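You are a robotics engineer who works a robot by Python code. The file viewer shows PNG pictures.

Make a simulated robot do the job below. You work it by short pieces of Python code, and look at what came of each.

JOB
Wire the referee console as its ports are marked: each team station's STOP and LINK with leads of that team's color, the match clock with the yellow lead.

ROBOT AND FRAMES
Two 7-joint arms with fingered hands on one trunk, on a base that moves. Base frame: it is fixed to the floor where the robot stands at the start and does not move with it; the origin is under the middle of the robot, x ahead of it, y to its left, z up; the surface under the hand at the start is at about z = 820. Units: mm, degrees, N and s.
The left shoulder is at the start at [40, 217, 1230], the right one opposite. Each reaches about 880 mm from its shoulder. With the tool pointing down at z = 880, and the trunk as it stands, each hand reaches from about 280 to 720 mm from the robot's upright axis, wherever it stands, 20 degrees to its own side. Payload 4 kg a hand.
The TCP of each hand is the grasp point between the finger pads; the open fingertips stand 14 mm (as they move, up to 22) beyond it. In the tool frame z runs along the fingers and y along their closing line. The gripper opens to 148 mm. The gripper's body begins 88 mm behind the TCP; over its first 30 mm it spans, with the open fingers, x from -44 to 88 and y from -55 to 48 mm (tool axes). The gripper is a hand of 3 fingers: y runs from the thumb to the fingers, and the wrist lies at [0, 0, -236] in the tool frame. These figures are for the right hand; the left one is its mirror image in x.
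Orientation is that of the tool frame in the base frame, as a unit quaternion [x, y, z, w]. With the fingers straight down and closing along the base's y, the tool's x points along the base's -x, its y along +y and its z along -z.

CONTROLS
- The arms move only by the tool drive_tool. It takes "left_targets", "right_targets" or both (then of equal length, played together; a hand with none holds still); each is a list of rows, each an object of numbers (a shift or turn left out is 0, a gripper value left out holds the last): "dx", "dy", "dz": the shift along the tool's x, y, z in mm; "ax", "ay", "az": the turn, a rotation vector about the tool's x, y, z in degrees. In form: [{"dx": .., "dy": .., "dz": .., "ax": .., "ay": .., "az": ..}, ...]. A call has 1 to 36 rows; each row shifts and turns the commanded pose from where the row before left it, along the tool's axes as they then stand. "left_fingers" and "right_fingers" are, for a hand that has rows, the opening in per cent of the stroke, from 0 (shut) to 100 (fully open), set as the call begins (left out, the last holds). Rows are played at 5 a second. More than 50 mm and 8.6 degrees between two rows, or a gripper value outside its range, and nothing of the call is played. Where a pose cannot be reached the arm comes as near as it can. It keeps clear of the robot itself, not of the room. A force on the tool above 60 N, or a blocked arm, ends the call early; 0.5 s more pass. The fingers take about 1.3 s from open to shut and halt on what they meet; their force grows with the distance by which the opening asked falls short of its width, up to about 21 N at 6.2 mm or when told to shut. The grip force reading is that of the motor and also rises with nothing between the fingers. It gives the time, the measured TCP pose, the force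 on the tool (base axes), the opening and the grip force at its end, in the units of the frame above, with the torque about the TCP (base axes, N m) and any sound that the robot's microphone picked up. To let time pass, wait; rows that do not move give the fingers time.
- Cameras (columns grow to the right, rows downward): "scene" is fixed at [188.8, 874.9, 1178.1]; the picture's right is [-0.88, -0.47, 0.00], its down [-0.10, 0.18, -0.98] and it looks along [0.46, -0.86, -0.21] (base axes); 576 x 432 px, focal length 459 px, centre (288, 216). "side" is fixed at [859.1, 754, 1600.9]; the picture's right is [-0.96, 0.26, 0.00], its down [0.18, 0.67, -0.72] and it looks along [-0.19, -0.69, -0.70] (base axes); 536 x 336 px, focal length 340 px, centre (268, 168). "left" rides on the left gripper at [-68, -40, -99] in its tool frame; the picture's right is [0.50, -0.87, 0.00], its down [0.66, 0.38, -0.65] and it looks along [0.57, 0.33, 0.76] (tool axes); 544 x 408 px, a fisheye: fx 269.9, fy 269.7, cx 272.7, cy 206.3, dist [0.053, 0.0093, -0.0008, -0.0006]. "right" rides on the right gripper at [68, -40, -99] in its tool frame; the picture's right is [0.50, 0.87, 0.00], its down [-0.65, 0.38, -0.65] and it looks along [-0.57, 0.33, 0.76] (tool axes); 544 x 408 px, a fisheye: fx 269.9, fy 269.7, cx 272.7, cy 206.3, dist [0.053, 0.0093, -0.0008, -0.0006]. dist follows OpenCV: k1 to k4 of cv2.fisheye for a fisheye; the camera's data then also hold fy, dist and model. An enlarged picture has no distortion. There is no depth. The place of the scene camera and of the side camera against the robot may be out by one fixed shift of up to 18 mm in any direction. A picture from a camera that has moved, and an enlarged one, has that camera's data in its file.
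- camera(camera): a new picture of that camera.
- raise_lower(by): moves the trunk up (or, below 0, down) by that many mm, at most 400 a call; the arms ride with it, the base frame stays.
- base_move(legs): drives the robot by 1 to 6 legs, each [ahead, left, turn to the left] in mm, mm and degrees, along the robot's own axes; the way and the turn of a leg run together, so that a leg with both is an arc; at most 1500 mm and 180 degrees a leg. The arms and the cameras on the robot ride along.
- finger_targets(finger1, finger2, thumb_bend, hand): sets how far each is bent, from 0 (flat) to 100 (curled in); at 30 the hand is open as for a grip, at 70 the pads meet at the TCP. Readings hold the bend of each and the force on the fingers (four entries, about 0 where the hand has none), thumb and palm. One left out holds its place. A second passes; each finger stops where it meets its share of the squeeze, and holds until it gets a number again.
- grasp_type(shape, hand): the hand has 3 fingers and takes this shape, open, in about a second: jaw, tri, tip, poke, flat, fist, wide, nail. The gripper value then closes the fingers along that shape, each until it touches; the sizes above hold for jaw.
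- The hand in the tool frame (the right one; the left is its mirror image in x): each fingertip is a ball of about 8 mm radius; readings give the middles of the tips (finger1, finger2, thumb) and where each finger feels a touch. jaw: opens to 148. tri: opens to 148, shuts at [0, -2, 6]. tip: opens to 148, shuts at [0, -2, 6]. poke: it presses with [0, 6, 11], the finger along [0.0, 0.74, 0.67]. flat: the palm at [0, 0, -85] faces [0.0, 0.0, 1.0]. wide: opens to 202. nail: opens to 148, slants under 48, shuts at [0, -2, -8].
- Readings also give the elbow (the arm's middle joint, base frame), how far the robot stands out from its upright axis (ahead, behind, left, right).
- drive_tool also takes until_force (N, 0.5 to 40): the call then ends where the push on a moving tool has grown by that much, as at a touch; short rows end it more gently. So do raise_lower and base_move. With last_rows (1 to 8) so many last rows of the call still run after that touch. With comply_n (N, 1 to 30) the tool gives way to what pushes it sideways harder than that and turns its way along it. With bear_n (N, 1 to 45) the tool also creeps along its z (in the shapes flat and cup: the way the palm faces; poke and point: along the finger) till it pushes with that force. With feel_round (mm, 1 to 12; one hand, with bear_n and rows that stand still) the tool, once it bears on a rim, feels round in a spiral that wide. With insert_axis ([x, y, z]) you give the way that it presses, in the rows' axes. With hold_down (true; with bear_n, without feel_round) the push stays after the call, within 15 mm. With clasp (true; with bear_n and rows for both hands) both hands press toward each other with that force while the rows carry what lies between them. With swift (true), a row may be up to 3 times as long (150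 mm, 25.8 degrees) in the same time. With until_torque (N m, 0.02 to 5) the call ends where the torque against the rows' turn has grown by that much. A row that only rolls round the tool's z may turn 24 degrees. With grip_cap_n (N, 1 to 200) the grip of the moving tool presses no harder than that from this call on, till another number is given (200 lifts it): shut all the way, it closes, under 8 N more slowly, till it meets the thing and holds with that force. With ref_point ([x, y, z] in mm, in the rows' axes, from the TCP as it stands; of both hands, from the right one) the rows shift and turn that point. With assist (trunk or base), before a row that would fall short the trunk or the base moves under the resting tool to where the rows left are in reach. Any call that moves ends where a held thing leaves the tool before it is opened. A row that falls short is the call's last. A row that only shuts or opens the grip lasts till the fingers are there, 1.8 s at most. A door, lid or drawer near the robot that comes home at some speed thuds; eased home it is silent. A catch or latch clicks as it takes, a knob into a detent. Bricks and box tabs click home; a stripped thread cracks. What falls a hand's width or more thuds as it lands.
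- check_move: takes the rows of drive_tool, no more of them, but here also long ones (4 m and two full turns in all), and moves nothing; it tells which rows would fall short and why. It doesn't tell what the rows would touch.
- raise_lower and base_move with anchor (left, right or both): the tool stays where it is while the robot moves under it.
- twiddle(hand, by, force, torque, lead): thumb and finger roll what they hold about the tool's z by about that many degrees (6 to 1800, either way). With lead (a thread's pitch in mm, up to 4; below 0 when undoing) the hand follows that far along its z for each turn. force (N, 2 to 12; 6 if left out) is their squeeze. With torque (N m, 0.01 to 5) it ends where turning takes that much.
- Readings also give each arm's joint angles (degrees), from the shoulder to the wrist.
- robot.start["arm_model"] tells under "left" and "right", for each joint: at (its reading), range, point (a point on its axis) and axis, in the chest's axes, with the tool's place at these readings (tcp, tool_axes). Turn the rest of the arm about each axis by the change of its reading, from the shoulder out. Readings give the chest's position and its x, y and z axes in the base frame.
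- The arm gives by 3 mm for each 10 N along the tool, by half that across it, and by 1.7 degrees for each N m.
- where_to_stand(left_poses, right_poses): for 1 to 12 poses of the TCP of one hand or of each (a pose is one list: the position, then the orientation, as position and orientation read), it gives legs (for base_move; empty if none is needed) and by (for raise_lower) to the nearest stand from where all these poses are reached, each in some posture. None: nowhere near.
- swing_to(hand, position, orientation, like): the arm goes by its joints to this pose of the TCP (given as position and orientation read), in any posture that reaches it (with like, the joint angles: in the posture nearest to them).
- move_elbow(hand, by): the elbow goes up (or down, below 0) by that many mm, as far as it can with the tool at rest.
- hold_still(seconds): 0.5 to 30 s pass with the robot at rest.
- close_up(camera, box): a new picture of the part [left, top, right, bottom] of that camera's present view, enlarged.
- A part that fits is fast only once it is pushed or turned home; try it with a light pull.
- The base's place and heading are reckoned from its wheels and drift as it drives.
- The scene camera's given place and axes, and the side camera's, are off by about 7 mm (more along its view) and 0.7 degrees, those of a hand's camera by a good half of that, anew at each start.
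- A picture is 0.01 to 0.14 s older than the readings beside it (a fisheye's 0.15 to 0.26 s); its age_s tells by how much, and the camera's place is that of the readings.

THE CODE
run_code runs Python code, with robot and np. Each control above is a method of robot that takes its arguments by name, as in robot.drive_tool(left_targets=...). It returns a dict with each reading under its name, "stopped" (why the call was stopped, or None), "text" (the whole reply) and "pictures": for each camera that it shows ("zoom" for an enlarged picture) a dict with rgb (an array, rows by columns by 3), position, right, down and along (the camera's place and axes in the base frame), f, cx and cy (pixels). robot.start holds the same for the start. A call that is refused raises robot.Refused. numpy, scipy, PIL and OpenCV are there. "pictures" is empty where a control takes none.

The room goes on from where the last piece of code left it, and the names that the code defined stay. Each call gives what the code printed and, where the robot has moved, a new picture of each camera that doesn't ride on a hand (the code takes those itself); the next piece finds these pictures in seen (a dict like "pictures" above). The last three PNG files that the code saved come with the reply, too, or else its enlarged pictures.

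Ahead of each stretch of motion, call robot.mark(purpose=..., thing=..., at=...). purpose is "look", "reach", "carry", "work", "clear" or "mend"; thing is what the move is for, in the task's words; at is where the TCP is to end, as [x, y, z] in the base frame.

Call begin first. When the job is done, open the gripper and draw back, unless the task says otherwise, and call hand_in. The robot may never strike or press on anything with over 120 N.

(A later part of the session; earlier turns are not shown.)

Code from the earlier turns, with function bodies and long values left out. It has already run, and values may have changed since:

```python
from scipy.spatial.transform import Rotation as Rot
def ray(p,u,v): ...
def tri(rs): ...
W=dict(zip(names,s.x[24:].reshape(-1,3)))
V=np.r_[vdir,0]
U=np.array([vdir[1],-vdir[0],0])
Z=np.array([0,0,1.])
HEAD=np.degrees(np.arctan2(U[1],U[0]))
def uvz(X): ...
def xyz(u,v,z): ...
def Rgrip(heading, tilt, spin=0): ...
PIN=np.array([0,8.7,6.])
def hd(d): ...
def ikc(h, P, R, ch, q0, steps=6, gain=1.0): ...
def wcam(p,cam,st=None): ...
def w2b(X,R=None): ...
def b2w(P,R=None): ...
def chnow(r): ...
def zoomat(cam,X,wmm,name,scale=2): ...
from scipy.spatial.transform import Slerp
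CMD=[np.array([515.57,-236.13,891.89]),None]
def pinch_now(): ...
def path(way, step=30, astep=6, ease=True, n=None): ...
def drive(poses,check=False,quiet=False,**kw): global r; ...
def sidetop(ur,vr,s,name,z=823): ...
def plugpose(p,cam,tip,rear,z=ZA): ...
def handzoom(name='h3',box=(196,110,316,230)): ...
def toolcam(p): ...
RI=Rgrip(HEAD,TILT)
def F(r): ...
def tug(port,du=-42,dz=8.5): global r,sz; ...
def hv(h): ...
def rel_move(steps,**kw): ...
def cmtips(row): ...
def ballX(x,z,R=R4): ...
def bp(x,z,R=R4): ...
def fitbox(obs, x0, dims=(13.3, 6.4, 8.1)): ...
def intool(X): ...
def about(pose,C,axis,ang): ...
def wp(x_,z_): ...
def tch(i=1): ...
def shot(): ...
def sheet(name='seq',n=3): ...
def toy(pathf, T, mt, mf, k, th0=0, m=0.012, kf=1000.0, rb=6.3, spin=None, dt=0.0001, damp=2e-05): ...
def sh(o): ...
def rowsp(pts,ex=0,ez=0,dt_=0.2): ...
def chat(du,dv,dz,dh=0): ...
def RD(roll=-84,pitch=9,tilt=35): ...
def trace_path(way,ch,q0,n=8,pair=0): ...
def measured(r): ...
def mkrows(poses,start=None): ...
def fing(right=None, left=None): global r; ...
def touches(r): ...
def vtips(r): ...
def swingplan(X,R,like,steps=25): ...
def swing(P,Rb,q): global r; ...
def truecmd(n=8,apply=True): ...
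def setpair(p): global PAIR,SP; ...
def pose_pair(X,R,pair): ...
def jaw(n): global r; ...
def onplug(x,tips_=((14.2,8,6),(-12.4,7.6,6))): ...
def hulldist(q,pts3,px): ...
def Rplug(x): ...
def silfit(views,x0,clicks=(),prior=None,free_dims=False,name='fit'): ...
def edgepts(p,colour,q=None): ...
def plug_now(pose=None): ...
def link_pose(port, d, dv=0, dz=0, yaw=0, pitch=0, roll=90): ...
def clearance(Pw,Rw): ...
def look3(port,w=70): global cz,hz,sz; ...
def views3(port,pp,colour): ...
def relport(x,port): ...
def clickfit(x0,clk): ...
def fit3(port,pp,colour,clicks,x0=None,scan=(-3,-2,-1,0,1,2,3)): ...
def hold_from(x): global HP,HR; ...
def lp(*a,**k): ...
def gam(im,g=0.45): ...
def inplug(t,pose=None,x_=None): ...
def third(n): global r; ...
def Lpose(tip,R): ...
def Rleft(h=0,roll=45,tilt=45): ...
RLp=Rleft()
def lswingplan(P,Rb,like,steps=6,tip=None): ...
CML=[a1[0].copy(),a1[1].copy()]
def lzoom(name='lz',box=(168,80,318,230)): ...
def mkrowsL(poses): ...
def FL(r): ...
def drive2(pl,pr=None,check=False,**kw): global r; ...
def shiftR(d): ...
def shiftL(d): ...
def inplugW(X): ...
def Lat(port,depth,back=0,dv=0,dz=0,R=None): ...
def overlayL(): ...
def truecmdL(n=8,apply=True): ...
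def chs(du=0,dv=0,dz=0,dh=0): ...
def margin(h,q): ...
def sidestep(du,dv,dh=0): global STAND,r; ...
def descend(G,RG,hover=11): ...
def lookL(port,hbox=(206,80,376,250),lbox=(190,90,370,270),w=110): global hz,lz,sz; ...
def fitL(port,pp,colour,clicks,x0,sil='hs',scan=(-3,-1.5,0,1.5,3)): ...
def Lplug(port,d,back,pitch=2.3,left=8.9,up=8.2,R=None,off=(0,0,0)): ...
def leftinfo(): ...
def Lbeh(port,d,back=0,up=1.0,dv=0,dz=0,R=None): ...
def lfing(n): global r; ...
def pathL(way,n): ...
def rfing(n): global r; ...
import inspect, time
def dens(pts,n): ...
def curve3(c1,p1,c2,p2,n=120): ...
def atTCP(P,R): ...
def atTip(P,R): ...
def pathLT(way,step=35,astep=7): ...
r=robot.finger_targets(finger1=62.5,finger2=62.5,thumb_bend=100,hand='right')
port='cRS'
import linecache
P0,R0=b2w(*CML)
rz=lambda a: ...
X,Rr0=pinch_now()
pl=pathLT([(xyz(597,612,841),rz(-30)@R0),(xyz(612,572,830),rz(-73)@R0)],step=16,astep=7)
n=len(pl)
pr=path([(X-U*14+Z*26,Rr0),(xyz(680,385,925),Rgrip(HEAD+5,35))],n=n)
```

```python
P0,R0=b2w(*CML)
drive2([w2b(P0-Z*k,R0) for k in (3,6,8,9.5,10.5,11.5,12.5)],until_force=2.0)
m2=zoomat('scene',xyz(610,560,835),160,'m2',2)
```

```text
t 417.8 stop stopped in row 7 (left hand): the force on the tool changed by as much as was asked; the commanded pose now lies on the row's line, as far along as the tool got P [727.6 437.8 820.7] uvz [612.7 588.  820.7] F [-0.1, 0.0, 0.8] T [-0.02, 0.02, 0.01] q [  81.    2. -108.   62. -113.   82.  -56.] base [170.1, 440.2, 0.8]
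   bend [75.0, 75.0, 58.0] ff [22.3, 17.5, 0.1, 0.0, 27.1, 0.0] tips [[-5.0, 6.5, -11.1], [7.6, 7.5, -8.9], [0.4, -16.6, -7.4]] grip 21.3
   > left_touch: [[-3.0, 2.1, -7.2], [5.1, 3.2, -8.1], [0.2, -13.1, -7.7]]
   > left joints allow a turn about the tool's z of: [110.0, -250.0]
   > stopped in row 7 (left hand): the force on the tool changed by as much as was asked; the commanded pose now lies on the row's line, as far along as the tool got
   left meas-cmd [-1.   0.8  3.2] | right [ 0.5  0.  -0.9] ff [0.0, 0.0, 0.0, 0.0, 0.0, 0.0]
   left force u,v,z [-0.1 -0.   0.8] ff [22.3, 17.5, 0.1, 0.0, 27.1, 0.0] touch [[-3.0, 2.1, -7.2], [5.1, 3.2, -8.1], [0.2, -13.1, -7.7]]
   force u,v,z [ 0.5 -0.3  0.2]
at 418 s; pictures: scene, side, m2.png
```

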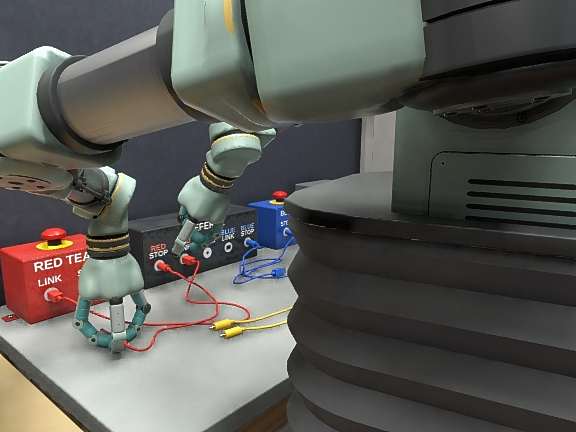

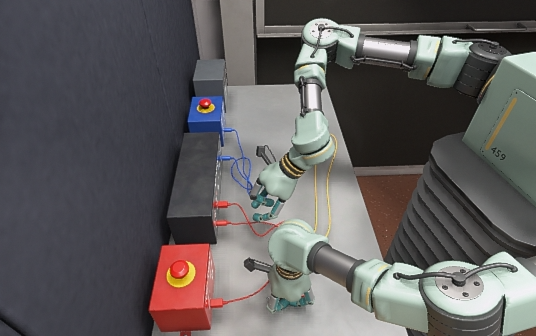

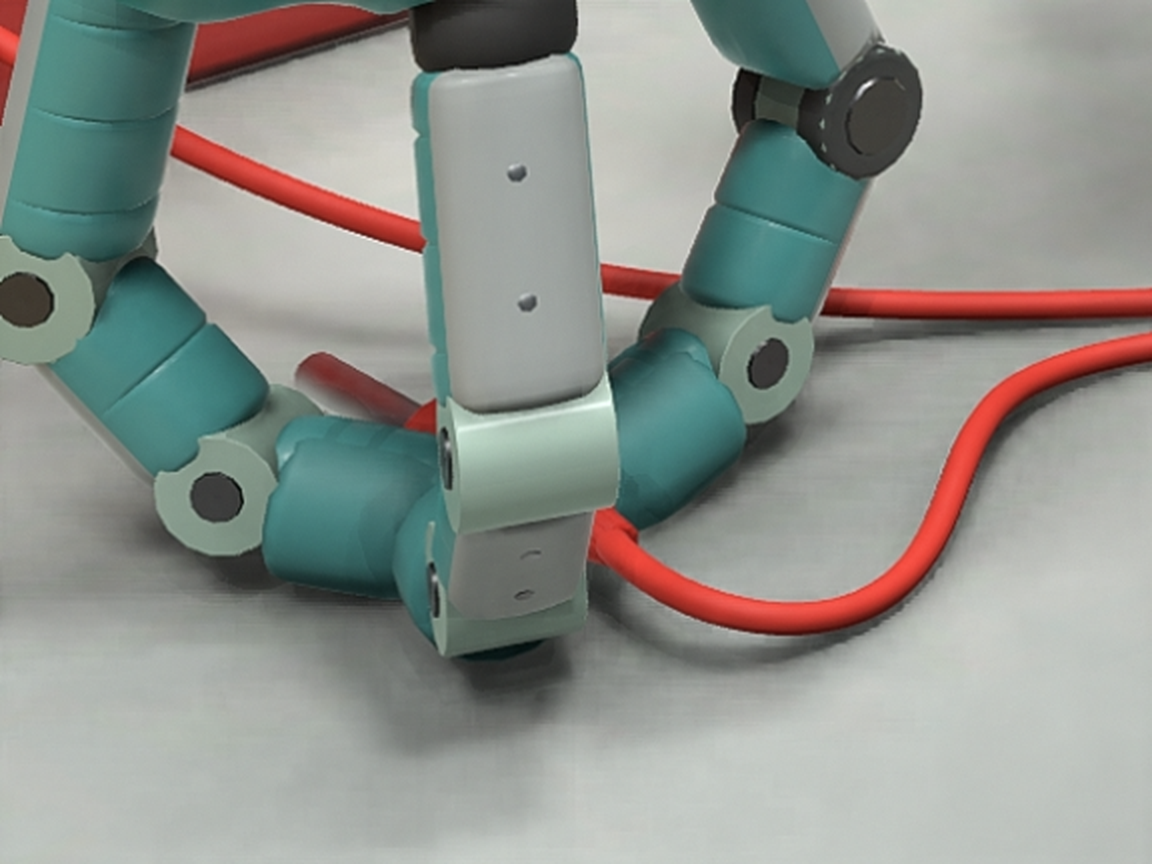

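```python
P0,R0=b2w(*CML)
robot.mark(purpose='clear',thing='red STOP plug laid on the table',at=list(map(float,w2b(P0+Z*60,R0)[0])))
drive2([w2b(P0+Z*k,R0) for k in (2,3.5,4.5,6,12,24,40)],left_fingers=16)
m2=zoomat('scene',xyz(610,560,835),200,'m2',2)
```

```text
t 419.6 stop None P [727.9 435.9 860.6] uvz [613.4 586.2 860.6] F [-0.3, -0.7, 0.1] T [-0.02, 0.01, 0.04] q [  85.    4. -108.   66. -112.   84.  -56.] base [170.1, 440.2, 0.8]
   bend [70.0, 69.0, 57.0] ff [0.1, 0.1, 0.0, 0.0, 0.1, 0.1] tips [[-15.9, 9.5, -8.3], [17.4, 9.6, -8.6], [-0.3, -21.1, -8.3]] grip 0.2
   > left joints allow a turn about the tool's z of: [110.0, -250.0]
   left meas-cmd [ 0.7 -1.8 -0.1] | right [ 0.1 -0.  -0.6] ff [0.0, 0.0, 0.1, 0.1, 0.0, 0.0]
   left force u,v,z [-0.1 -0.7  0.1] ff [0.1, 0.1, 0.0, 0.0, 0.1, 0.1] touch None
   force u,v,z [-0.5 -0.1 -0.1]
at 420 s; pictures: scene, side, m2.png
```

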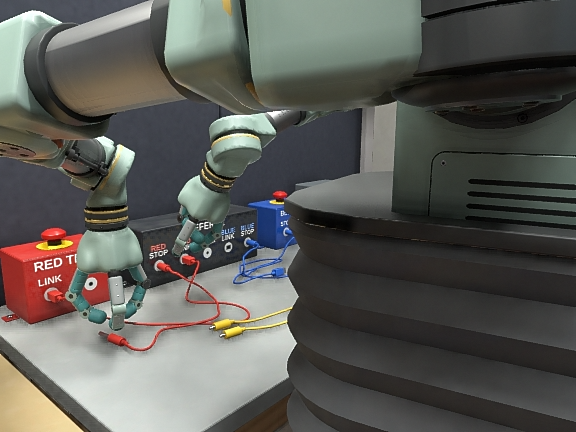

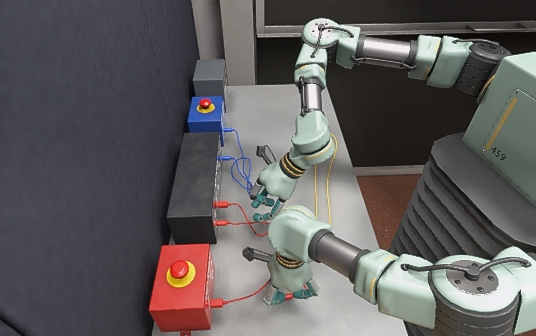

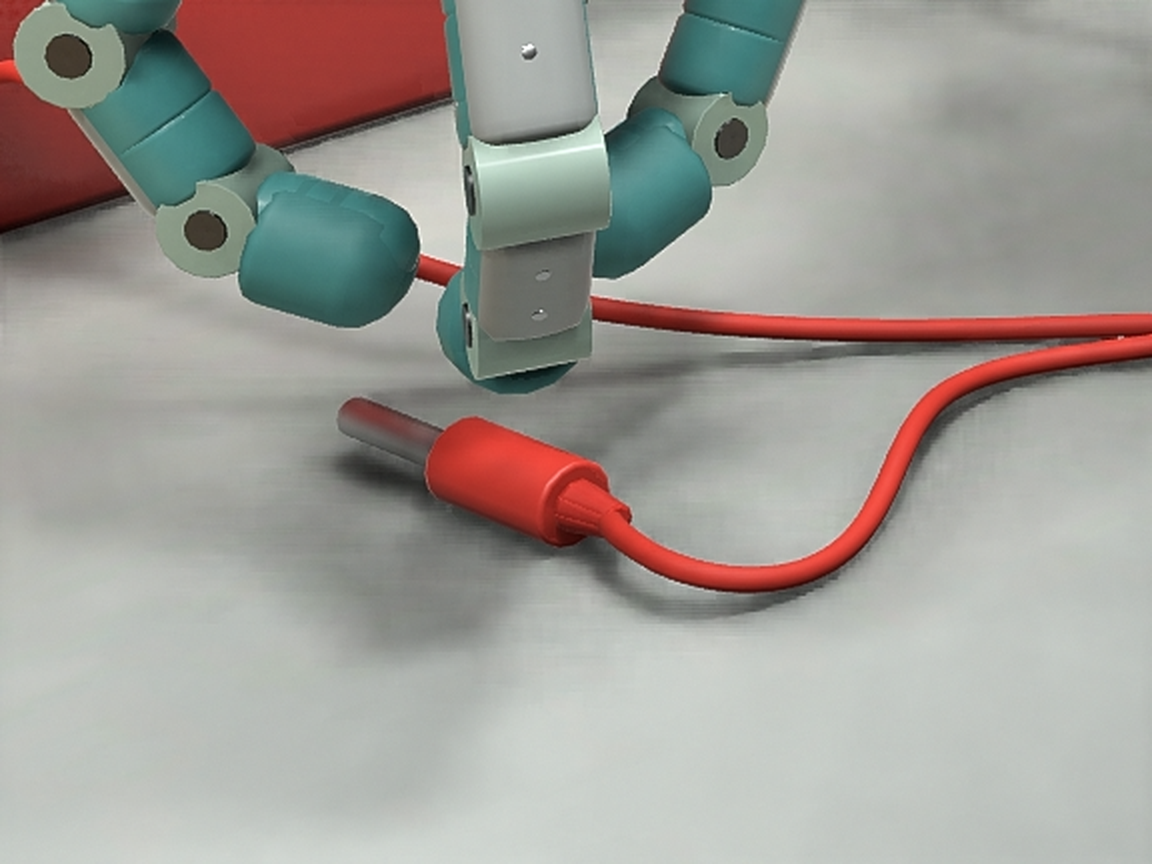

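```python
P0,R0=b2w(*CML); print(np.degrees(Rot.from_matrix(RLp@R0.T).magnitude()))
Rm=Slerp([0,1],Rot.from_matrix([R0,RLp]))(0.35).as_matrix()
pl=pathLT([(xyz(605,630,950),Rm),(xyz(590,745,1075),RLp)],step=36,astep=6.5); n=len(pl); print(n)
pr=path([(xyz(640,440,922),Rgrip(HEAD+7,35)),(xyz(600,560,872),Rgrip(HEAD+8,35))],n=n-4); pr=[tuple(CMD)]*4+pr
drive2(pl,pr,check=True)
for a_,b_ in zip(pl,pr): print(uvz(b2w(a_[0])).round(),uvz(b2w(b_[0])).round())
ch=chnow(r); q=np.array(r['left_joint angles'])
for p_ in pl: q,e,el=ikc('left',*p_,ch,q,2)
print(q.round(),e,uvz(b2w(el)))
print(trace_path([(xyz(600,560,872),Rgrip(HEAD+8,35)),(xyz(605,563,831),Rgrip(HEAD+8,35)),(W['rS']-U*62,RI),(W['rS']-U*35,RI)],ch,r['right_joint angles']))
```

```text
111.904088707659
22
check: every row is in reach
left fingertips at the last pose, as now bent (base frame): [[735.0, 622.0, 1062.0], [730.0, 598.0, 1085.0], [757.0, 620.0, 1088.0]]
right fingertips at the last pose, as now bent (base frame): [[712.0, 410.0, 872.0], [715.0, 446.0, 872.0], [673.0, 431.0, 898.0]]
[611. 577. 868.] [684. 385. 935.]
[610. 582. 876.] [684. 385. 935.]
[610. 588. 886.] [684. 385. 935.]
[609. 594. 897.] [684. 385. 935.]
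[608. 602. 909.] [679. 390. 935.]
[607. 610. 921.] [673. 397. 935.]
[606. 618. 934.] [667. 405. 934.]
[605. 627. 946.] [660. 413. 934.]
[604. 636. 958.] [653. 423. 933.]
[603. 646. 970.] [647. 434. 932.]
[602. 656. 983.] [642. 446. 931.]
[601. 665. 994.] [637. 458. 929.]
[ 599.  675. 1006.] [632. 470. 926.]
[ 598.  685. 1017.] [627. 482. 923.]
[ 597.  694. 1027.] [623. 494. 918.]
[ 596.  703. 1037.] [619. 506. 913.]
[ 595.  712. 1045.] [615. 518. 907.]
[ 594.  720. 1053.] [612. 529. 901.]
[ 592.  728. 1060.] [609. 538. 896.]
[ 592.  734. 1066.] [607. 547. 890.]
[ 591.  740. 1071.] [605. 555. 886.]
[ 590.  745. 1075.] [604. 561. 882.]
[  65.   57.  -62.  112. -115.   48.   45.] 0.07242003906822655 [ 186.3 1003.1 1145.5]
(10, 0.3, [array([  96,    6, -128,  103, -152,   78,  100]), array([  93,    3, -132,   98, -154,   73,  104]), array([  90,   11, -122,   80, -144,   70,   83]), array([  88,   11, -119,   72, -141,   67,   76])], array([ 521.,  294., 1198.]))
at 420 s; pictures: scene, side
```

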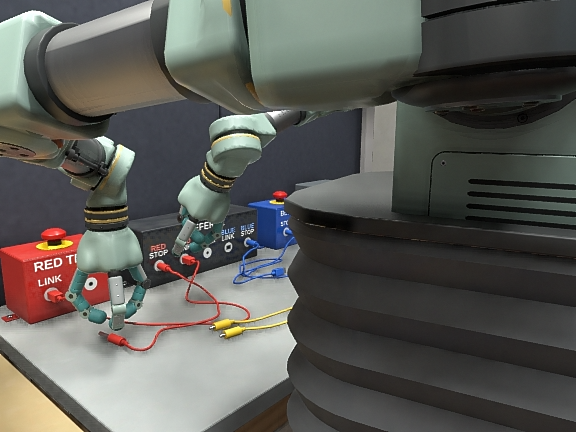

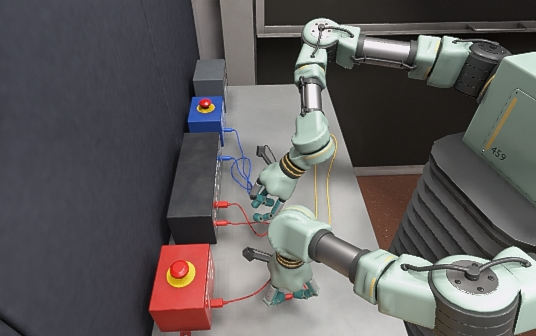

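```python
T,a=plugpose(m2,'scene',(345,408),(580,503))
G=T-a*46; hh=hd(a)-HEAD; print(uvz(G),hh)
pr=path([(xyz(640,440,922),Rgrip(HEAD+7,35)),(G-a*12+Z*36,Rgrip(HEAD+hh,33))],n=n-4); pr=[tuple(CMD)]*4+pr
robot.mark(purpose='reach',thing='other red STOP plug',at=list(map(float,w2b(G+Z*4))))
drive2(pl,pr); time.sleep(0.3)
hz=handzoom('hz',(166,60,346,240)); sz=zoomat('side',G,120,'sz'); cz=zoomat('scene',G,120,'cz')
```

```text
tip [662.6 571.9 826.3] heading 8.1 len 59.4
[617.1 565.4 826.3] 8.105161185954264
t 425.2 stop None P [ 745.7  608.2 1075. ] uvz [ 592.6  758.2 1075. ] F [0.0, -0.3, 0.3] T [0.0, 0.0, 0.01] q [  66.   57.  -63.  113. -116.   48.   46.] base [170.1, 440.2, 0.8]
   bend [70.0, 69.0, 57.0] ff [0.0, 0.1, 0.0, 0.0, 0.1, 0.0] tips [[-15.9, 9.5, -8.3], [17.4, 9.6, -8.6], [-0.3, -21.1, -8.3]] grip 0.1
   > left joints allow a turn about the tool's z of: [310.0, -180.0]
   > right joints allow a turn about the tool's z of: [90.0, -290.0]
   left meas-cmd [ 0.8 -2.   0. ] | right [1.8 0.7 0.2] ff [0.0, 0.0, 0.1, 0.0, 0.1, 0.0]
   left force u,v,z [ 0.1 -0.3  0.3] ff [0.0, 0.1, 0.0, 0.0, 0.1, 0.0] touch None
   force u,v,z [-0.3 -0.3 -0.3]
at 425 s; pictures: scene, side, hz.png, sz.png, cz.png
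```

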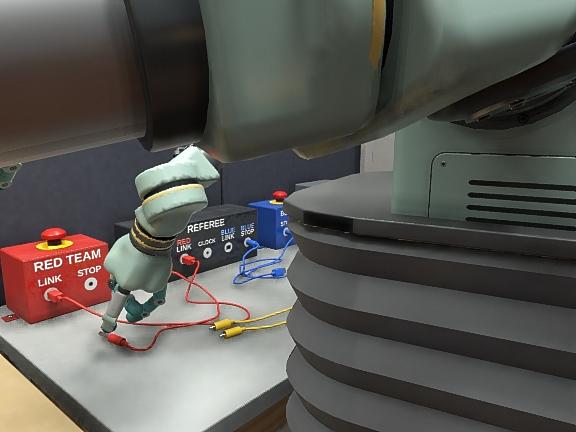

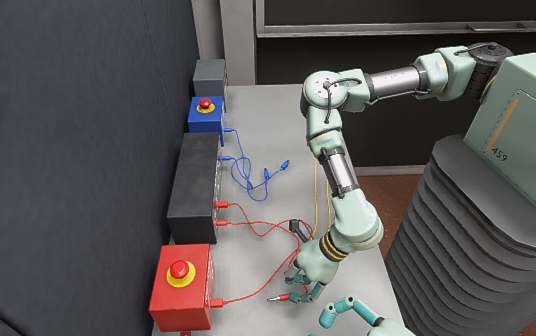

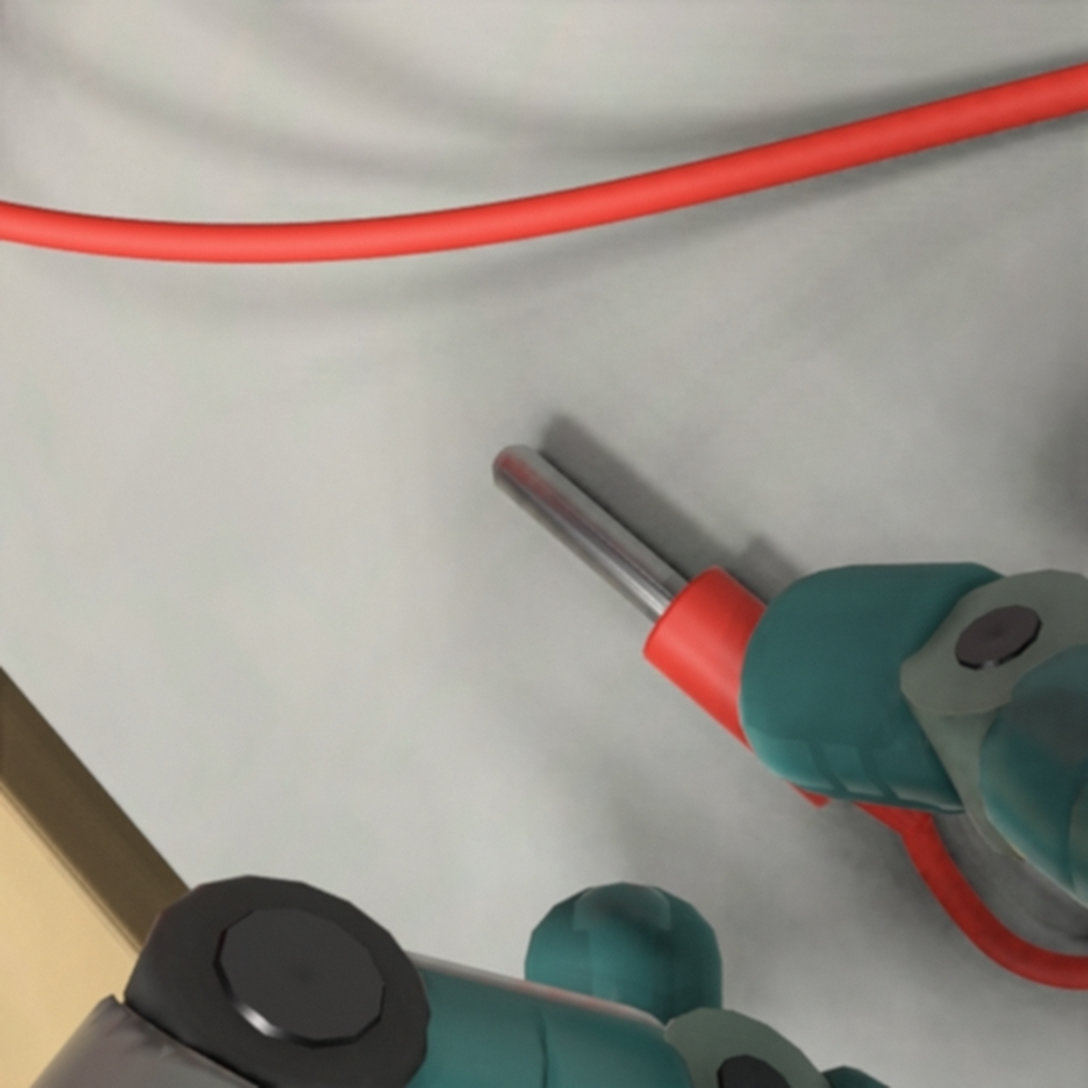

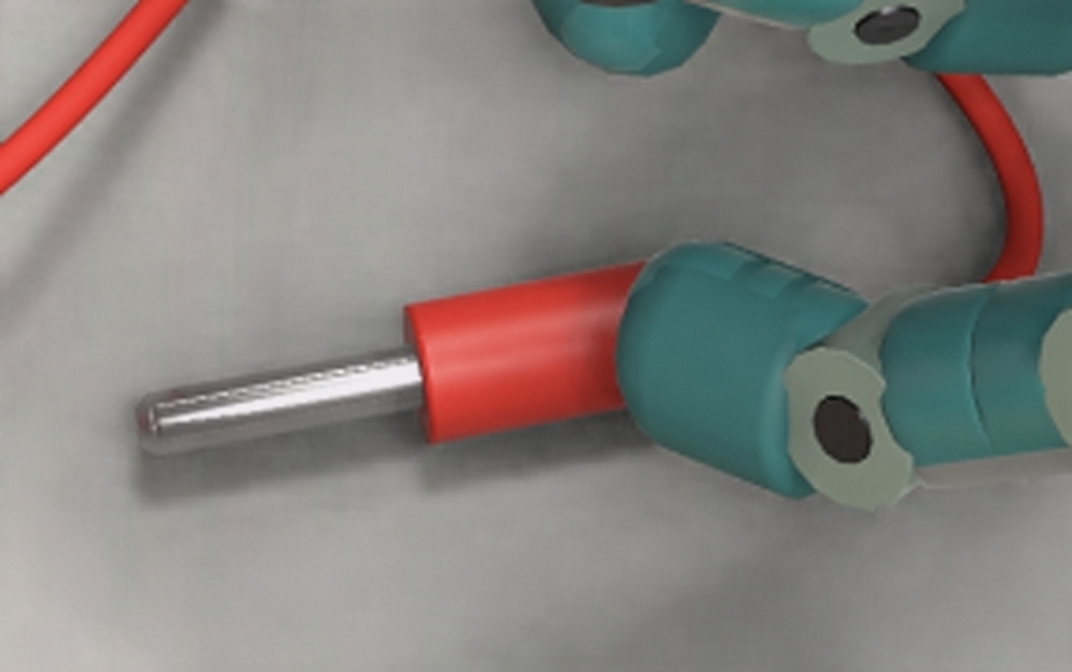

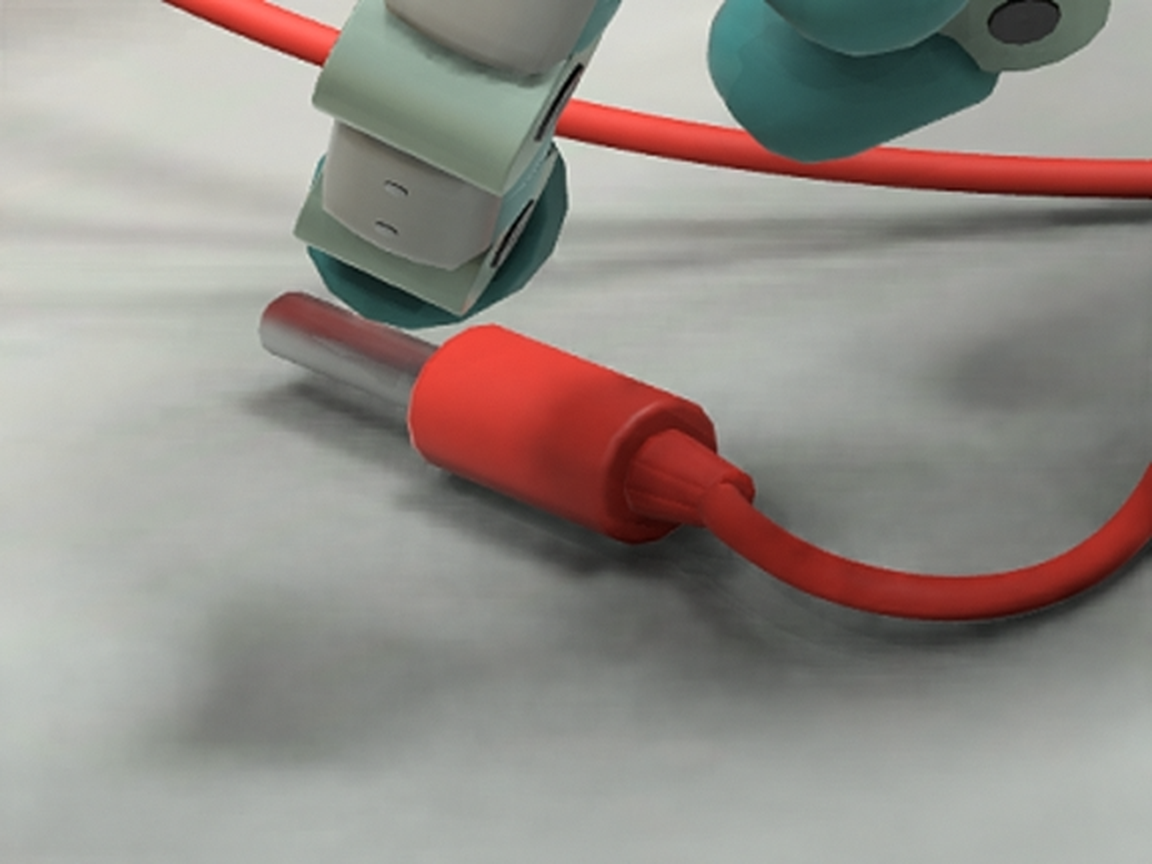

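```python
T1,a1=plugpose(hz,'right',(501,455),(682,612))
T2,a2=plugpose(sz,'side',(137,419),(416,374))
T3,a3=plugpose(cz,'scene',(278,321),(662,470))
print(tri([ray(wcam(hz,'right'),501,455),ray(wcam(sz,'side'),137,419),ray(wcam(cz,'scene'),278,321)])[0]@np.array([U,V,Z]).T)
X,Rr0=pinch_now(); print(uvz(X), uvz(b2w(measured(r)[0])+Rr0@PIN))
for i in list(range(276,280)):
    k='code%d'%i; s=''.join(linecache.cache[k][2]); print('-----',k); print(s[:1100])
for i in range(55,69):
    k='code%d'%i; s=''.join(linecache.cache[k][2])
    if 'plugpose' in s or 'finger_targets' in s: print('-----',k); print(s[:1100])
```

```text
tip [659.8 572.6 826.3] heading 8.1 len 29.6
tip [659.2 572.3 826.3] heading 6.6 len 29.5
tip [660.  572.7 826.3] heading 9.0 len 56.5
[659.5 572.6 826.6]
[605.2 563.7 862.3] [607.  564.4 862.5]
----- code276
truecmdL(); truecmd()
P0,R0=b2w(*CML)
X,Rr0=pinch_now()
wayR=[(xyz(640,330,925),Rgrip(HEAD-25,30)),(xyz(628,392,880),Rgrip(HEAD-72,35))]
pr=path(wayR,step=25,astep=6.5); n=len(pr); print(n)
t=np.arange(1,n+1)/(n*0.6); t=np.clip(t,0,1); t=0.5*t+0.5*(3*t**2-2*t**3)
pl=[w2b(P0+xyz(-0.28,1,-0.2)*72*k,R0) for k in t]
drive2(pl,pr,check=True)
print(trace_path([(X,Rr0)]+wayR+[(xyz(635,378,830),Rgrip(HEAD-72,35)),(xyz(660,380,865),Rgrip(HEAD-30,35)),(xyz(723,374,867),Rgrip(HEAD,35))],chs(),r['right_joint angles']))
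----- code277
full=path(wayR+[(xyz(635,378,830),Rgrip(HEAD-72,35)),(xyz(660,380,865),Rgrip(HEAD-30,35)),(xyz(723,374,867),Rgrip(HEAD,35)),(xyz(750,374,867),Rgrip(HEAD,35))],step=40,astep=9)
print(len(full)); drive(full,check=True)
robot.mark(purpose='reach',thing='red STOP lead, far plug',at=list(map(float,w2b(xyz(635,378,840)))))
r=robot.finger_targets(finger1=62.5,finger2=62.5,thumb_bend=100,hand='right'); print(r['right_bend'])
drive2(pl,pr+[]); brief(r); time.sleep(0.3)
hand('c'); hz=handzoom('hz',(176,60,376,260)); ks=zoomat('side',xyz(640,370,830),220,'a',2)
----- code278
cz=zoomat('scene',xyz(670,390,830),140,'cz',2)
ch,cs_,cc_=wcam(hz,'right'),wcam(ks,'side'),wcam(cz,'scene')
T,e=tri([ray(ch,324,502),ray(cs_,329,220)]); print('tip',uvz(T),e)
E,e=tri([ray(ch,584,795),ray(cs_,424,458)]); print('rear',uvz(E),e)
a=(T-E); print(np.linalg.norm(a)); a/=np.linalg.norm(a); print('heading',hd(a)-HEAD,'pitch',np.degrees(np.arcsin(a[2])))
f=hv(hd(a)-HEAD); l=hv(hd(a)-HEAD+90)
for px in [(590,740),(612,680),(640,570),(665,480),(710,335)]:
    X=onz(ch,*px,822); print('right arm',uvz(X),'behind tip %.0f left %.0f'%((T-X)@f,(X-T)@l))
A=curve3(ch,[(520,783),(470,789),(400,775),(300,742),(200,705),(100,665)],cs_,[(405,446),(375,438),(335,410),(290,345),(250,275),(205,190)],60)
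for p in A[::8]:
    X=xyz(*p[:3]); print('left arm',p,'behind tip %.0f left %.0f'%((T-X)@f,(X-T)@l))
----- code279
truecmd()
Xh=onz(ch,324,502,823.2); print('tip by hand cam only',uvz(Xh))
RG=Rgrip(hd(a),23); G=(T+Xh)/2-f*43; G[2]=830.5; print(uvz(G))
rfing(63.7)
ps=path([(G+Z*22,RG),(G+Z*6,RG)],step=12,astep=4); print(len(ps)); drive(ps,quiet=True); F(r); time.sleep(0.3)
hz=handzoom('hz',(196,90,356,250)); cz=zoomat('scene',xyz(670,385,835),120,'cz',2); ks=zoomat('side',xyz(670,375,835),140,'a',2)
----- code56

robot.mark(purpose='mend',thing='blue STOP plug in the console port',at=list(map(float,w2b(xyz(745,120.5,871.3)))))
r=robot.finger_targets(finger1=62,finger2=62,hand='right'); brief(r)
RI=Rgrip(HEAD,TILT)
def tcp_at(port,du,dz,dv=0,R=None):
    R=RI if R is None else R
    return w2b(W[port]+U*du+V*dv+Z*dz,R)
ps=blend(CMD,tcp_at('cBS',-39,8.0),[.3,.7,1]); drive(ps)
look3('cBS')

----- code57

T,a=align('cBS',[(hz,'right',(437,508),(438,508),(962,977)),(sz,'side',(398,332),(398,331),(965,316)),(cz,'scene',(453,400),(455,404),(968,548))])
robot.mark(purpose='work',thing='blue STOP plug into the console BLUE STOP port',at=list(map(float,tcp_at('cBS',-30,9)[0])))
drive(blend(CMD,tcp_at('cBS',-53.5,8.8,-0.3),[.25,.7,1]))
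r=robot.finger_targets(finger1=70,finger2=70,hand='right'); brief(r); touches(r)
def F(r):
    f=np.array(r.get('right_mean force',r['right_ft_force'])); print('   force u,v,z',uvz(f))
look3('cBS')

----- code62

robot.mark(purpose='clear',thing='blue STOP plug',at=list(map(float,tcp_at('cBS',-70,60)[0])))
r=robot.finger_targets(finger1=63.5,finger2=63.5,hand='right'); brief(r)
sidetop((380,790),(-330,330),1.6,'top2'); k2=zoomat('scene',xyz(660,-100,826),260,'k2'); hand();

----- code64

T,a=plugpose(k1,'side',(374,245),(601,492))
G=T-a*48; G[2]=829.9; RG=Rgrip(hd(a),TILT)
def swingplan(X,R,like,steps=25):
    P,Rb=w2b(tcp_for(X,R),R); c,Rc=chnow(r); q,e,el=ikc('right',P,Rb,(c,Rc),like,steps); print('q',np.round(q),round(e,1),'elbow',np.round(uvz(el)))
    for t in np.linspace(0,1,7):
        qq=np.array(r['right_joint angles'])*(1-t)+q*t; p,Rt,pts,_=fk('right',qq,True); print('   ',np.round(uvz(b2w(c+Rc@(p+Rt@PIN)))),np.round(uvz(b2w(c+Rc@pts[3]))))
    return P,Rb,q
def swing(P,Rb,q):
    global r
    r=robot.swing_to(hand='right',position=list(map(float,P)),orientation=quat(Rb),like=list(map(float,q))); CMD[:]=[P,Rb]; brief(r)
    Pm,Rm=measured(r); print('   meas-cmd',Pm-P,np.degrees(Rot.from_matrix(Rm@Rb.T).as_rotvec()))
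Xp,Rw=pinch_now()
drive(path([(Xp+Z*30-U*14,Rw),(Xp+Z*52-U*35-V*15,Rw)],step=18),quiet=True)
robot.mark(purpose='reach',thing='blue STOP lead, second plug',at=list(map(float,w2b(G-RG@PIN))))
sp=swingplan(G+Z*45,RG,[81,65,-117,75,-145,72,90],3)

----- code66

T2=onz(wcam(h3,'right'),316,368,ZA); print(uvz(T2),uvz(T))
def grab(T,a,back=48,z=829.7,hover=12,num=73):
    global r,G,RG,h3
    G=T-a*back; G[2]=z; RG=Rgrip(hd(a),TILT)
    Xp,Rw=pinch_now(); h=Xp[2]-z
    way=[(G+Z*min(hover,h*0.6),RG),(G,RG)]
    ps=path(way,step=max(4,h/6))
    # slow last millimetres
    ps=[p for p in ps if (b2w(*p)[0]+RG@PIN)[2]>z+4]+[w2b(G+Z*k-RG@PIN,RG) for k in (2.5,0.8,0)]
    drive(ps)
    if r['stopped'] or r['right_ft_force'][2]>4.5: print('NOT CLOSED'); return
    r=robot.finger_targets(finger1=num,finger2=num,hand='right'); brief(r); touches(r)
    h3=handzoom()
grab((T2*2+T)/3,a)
at 425 s; pictures: none, as the robot has not moved
```

```python
T=xyz(659.6,572.6,826.3); a=hv(7.9)
G=T-a*45.5-xyz(1.3,0.5,0); G[2]=830.2; RG=Rgrip(HEAD+7.9,28)
descend(G,RG); F(r)
if r['right_ft_force'][2]<4.5: rfing(73)
time.sleep(0.3); hz=handzoom('hz',(196,90,356,250)); cz=zoomat('scene',G,120,'cz')
```

```text
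t 427.2 stop None P [733.5 430.8 840. ] uvz [620.  582.5 840. ] F [0.4, -0.2, -0.2] T [-0.03, 0.0, -0.02] q [  84.   11. -114.   93. -152.   82.   80.] base [170.1, 440.2, 0.8]
   bend [63.0, 63.0, 99.0] ff [0.2, 0.0, 0.0, 0.0, 0.0, 0.1] tips [[18.0, 10.6, 5.5], [-18.5, 9.9, 6.0], [0.5, 27.8, -38.8]] grip 0.0
   > right joints allow a turn about the tool's z of: [100.0, -280.0]
   pinch uvz [613.8 566.6 830.4] meas-cmd [0.7 0.6 0.1] rot [ 0.2  0.2 -0. ]
[[18.0, 10.6, 5.5], [-18.5, 9.9, 6.0], [0.5, 27.8, -38.8]]
   force u,v,z [ 0.4 -0.1 -0.2]
   t 428.3 [67.0, 67.0, 100.0] [[11.4, 3.7, 7.4], [-12.3, 4.1, 6.0]] ff [5.0, 5.0, 0.0, 0.0, 0.0, 0.0]
   touch f1 x 6.2 down 8.8 fwd 1.5
   touch f2 x -6.0 down 9.3 fwd 1.2
   force u,v,z [ 0.1 -0.2 -0. ]
at 428 s; pictures: scene, side, hz.png, cz.png
```

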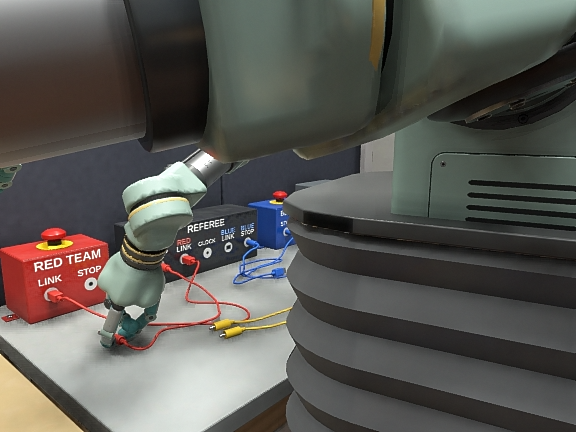

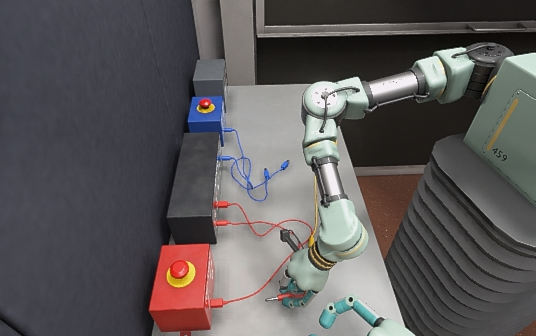

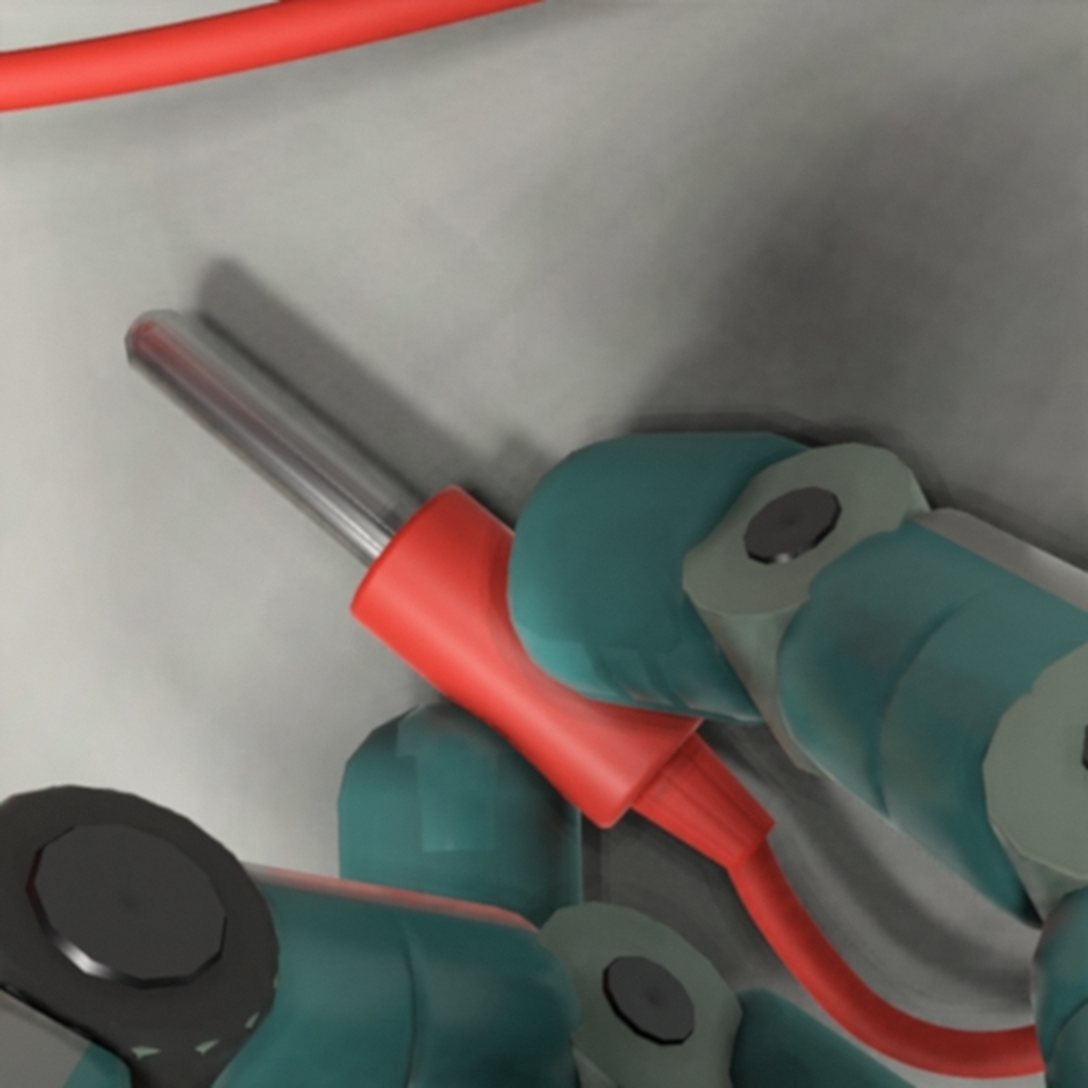

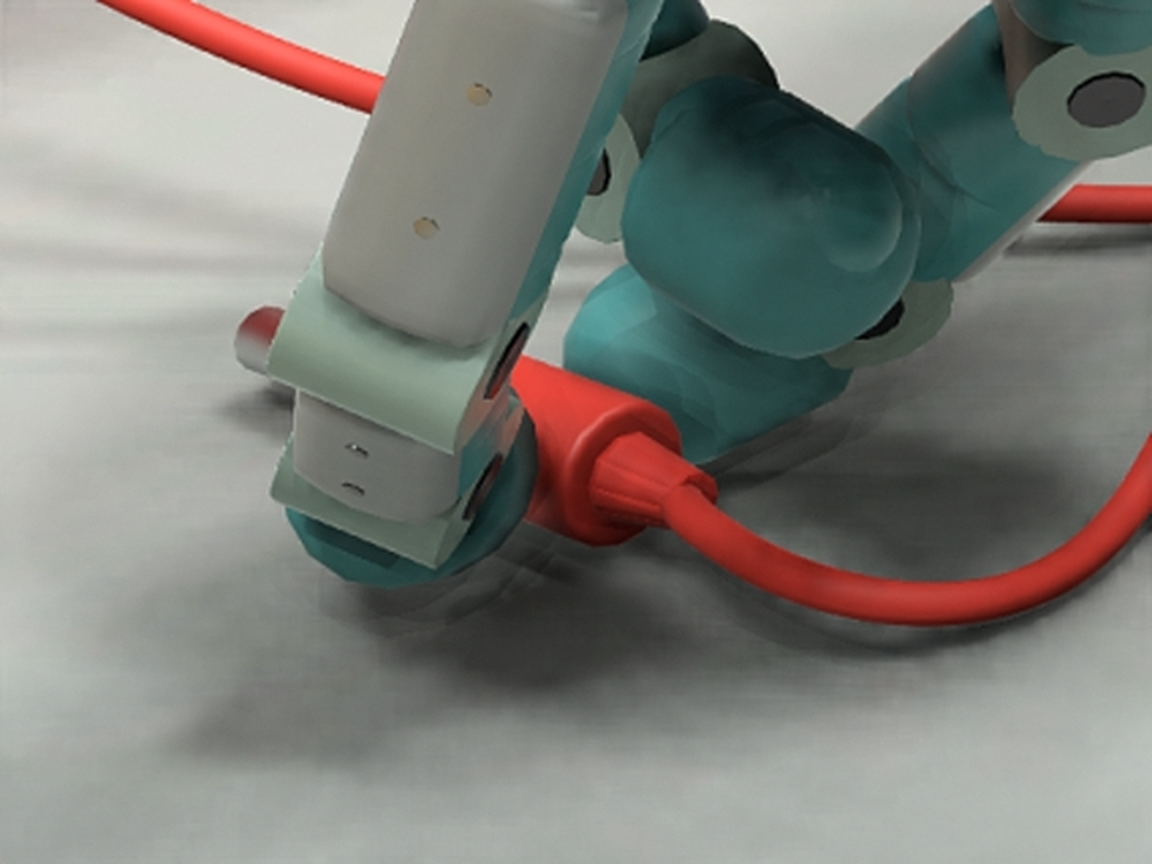

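```python
port='rS'
X,Rr0=pinch_now()
way=[(X+xyz(3,-6,22),Rr0),(xyz(672,530,874),Rgrip(HEAD+2,28)),(W[port]-U*58+Z*4.5,Rgrip(HEAD,28))]
ps=path(way,step=16,astep=5); ps+=[ps[-1]]; print(len(ps))
robot.mark(purpose='carry',thing='red STOP plug to the red station',at=list(map(float,ps[-1][0])))
drive(ps); touches(r); time.sleep(0.3); look3(port)
```

```text
13
t 431.2 stop None P [834.6 360.4 878.1] uvz [734.1 536.2 878.1] F [-0.4, 0.4, -0.1] T [-0.01, -0.01, 0.0] q [  86.   14. -110.   75. -140.   76.   66.] base [170.1, 440.2, 0.8]
   bend [67.0, 67.0, 100.0] ff [4.8, 4.9, 0.0, 0.0, 0.1, 0.0] tips [[12.6, 4.2, 6.7], [-12.3, 4.1, 6.0], [0.5, 27.8, -38.8]] grip 4.7
   > right_touch: [[6.4, 5.5, 9.2], [-6.2, 4.5, 9.2], -]
   > right joints allow a turn about the tool's z of: [120.0, -250.0]
   pinch uvz [727.1 521.5 868.5] meas-cmd [-0.5  0.  -0.4] rot [ 0.4  0.4 -0.1]
   touch f1 x 6.4 down 10.7 fwd 0.8
   touch f2 x -6.2 down 10.1 fwd 1.6
at 431 s; pictures: scene, side, hz.png, sz.png, cz.png
```

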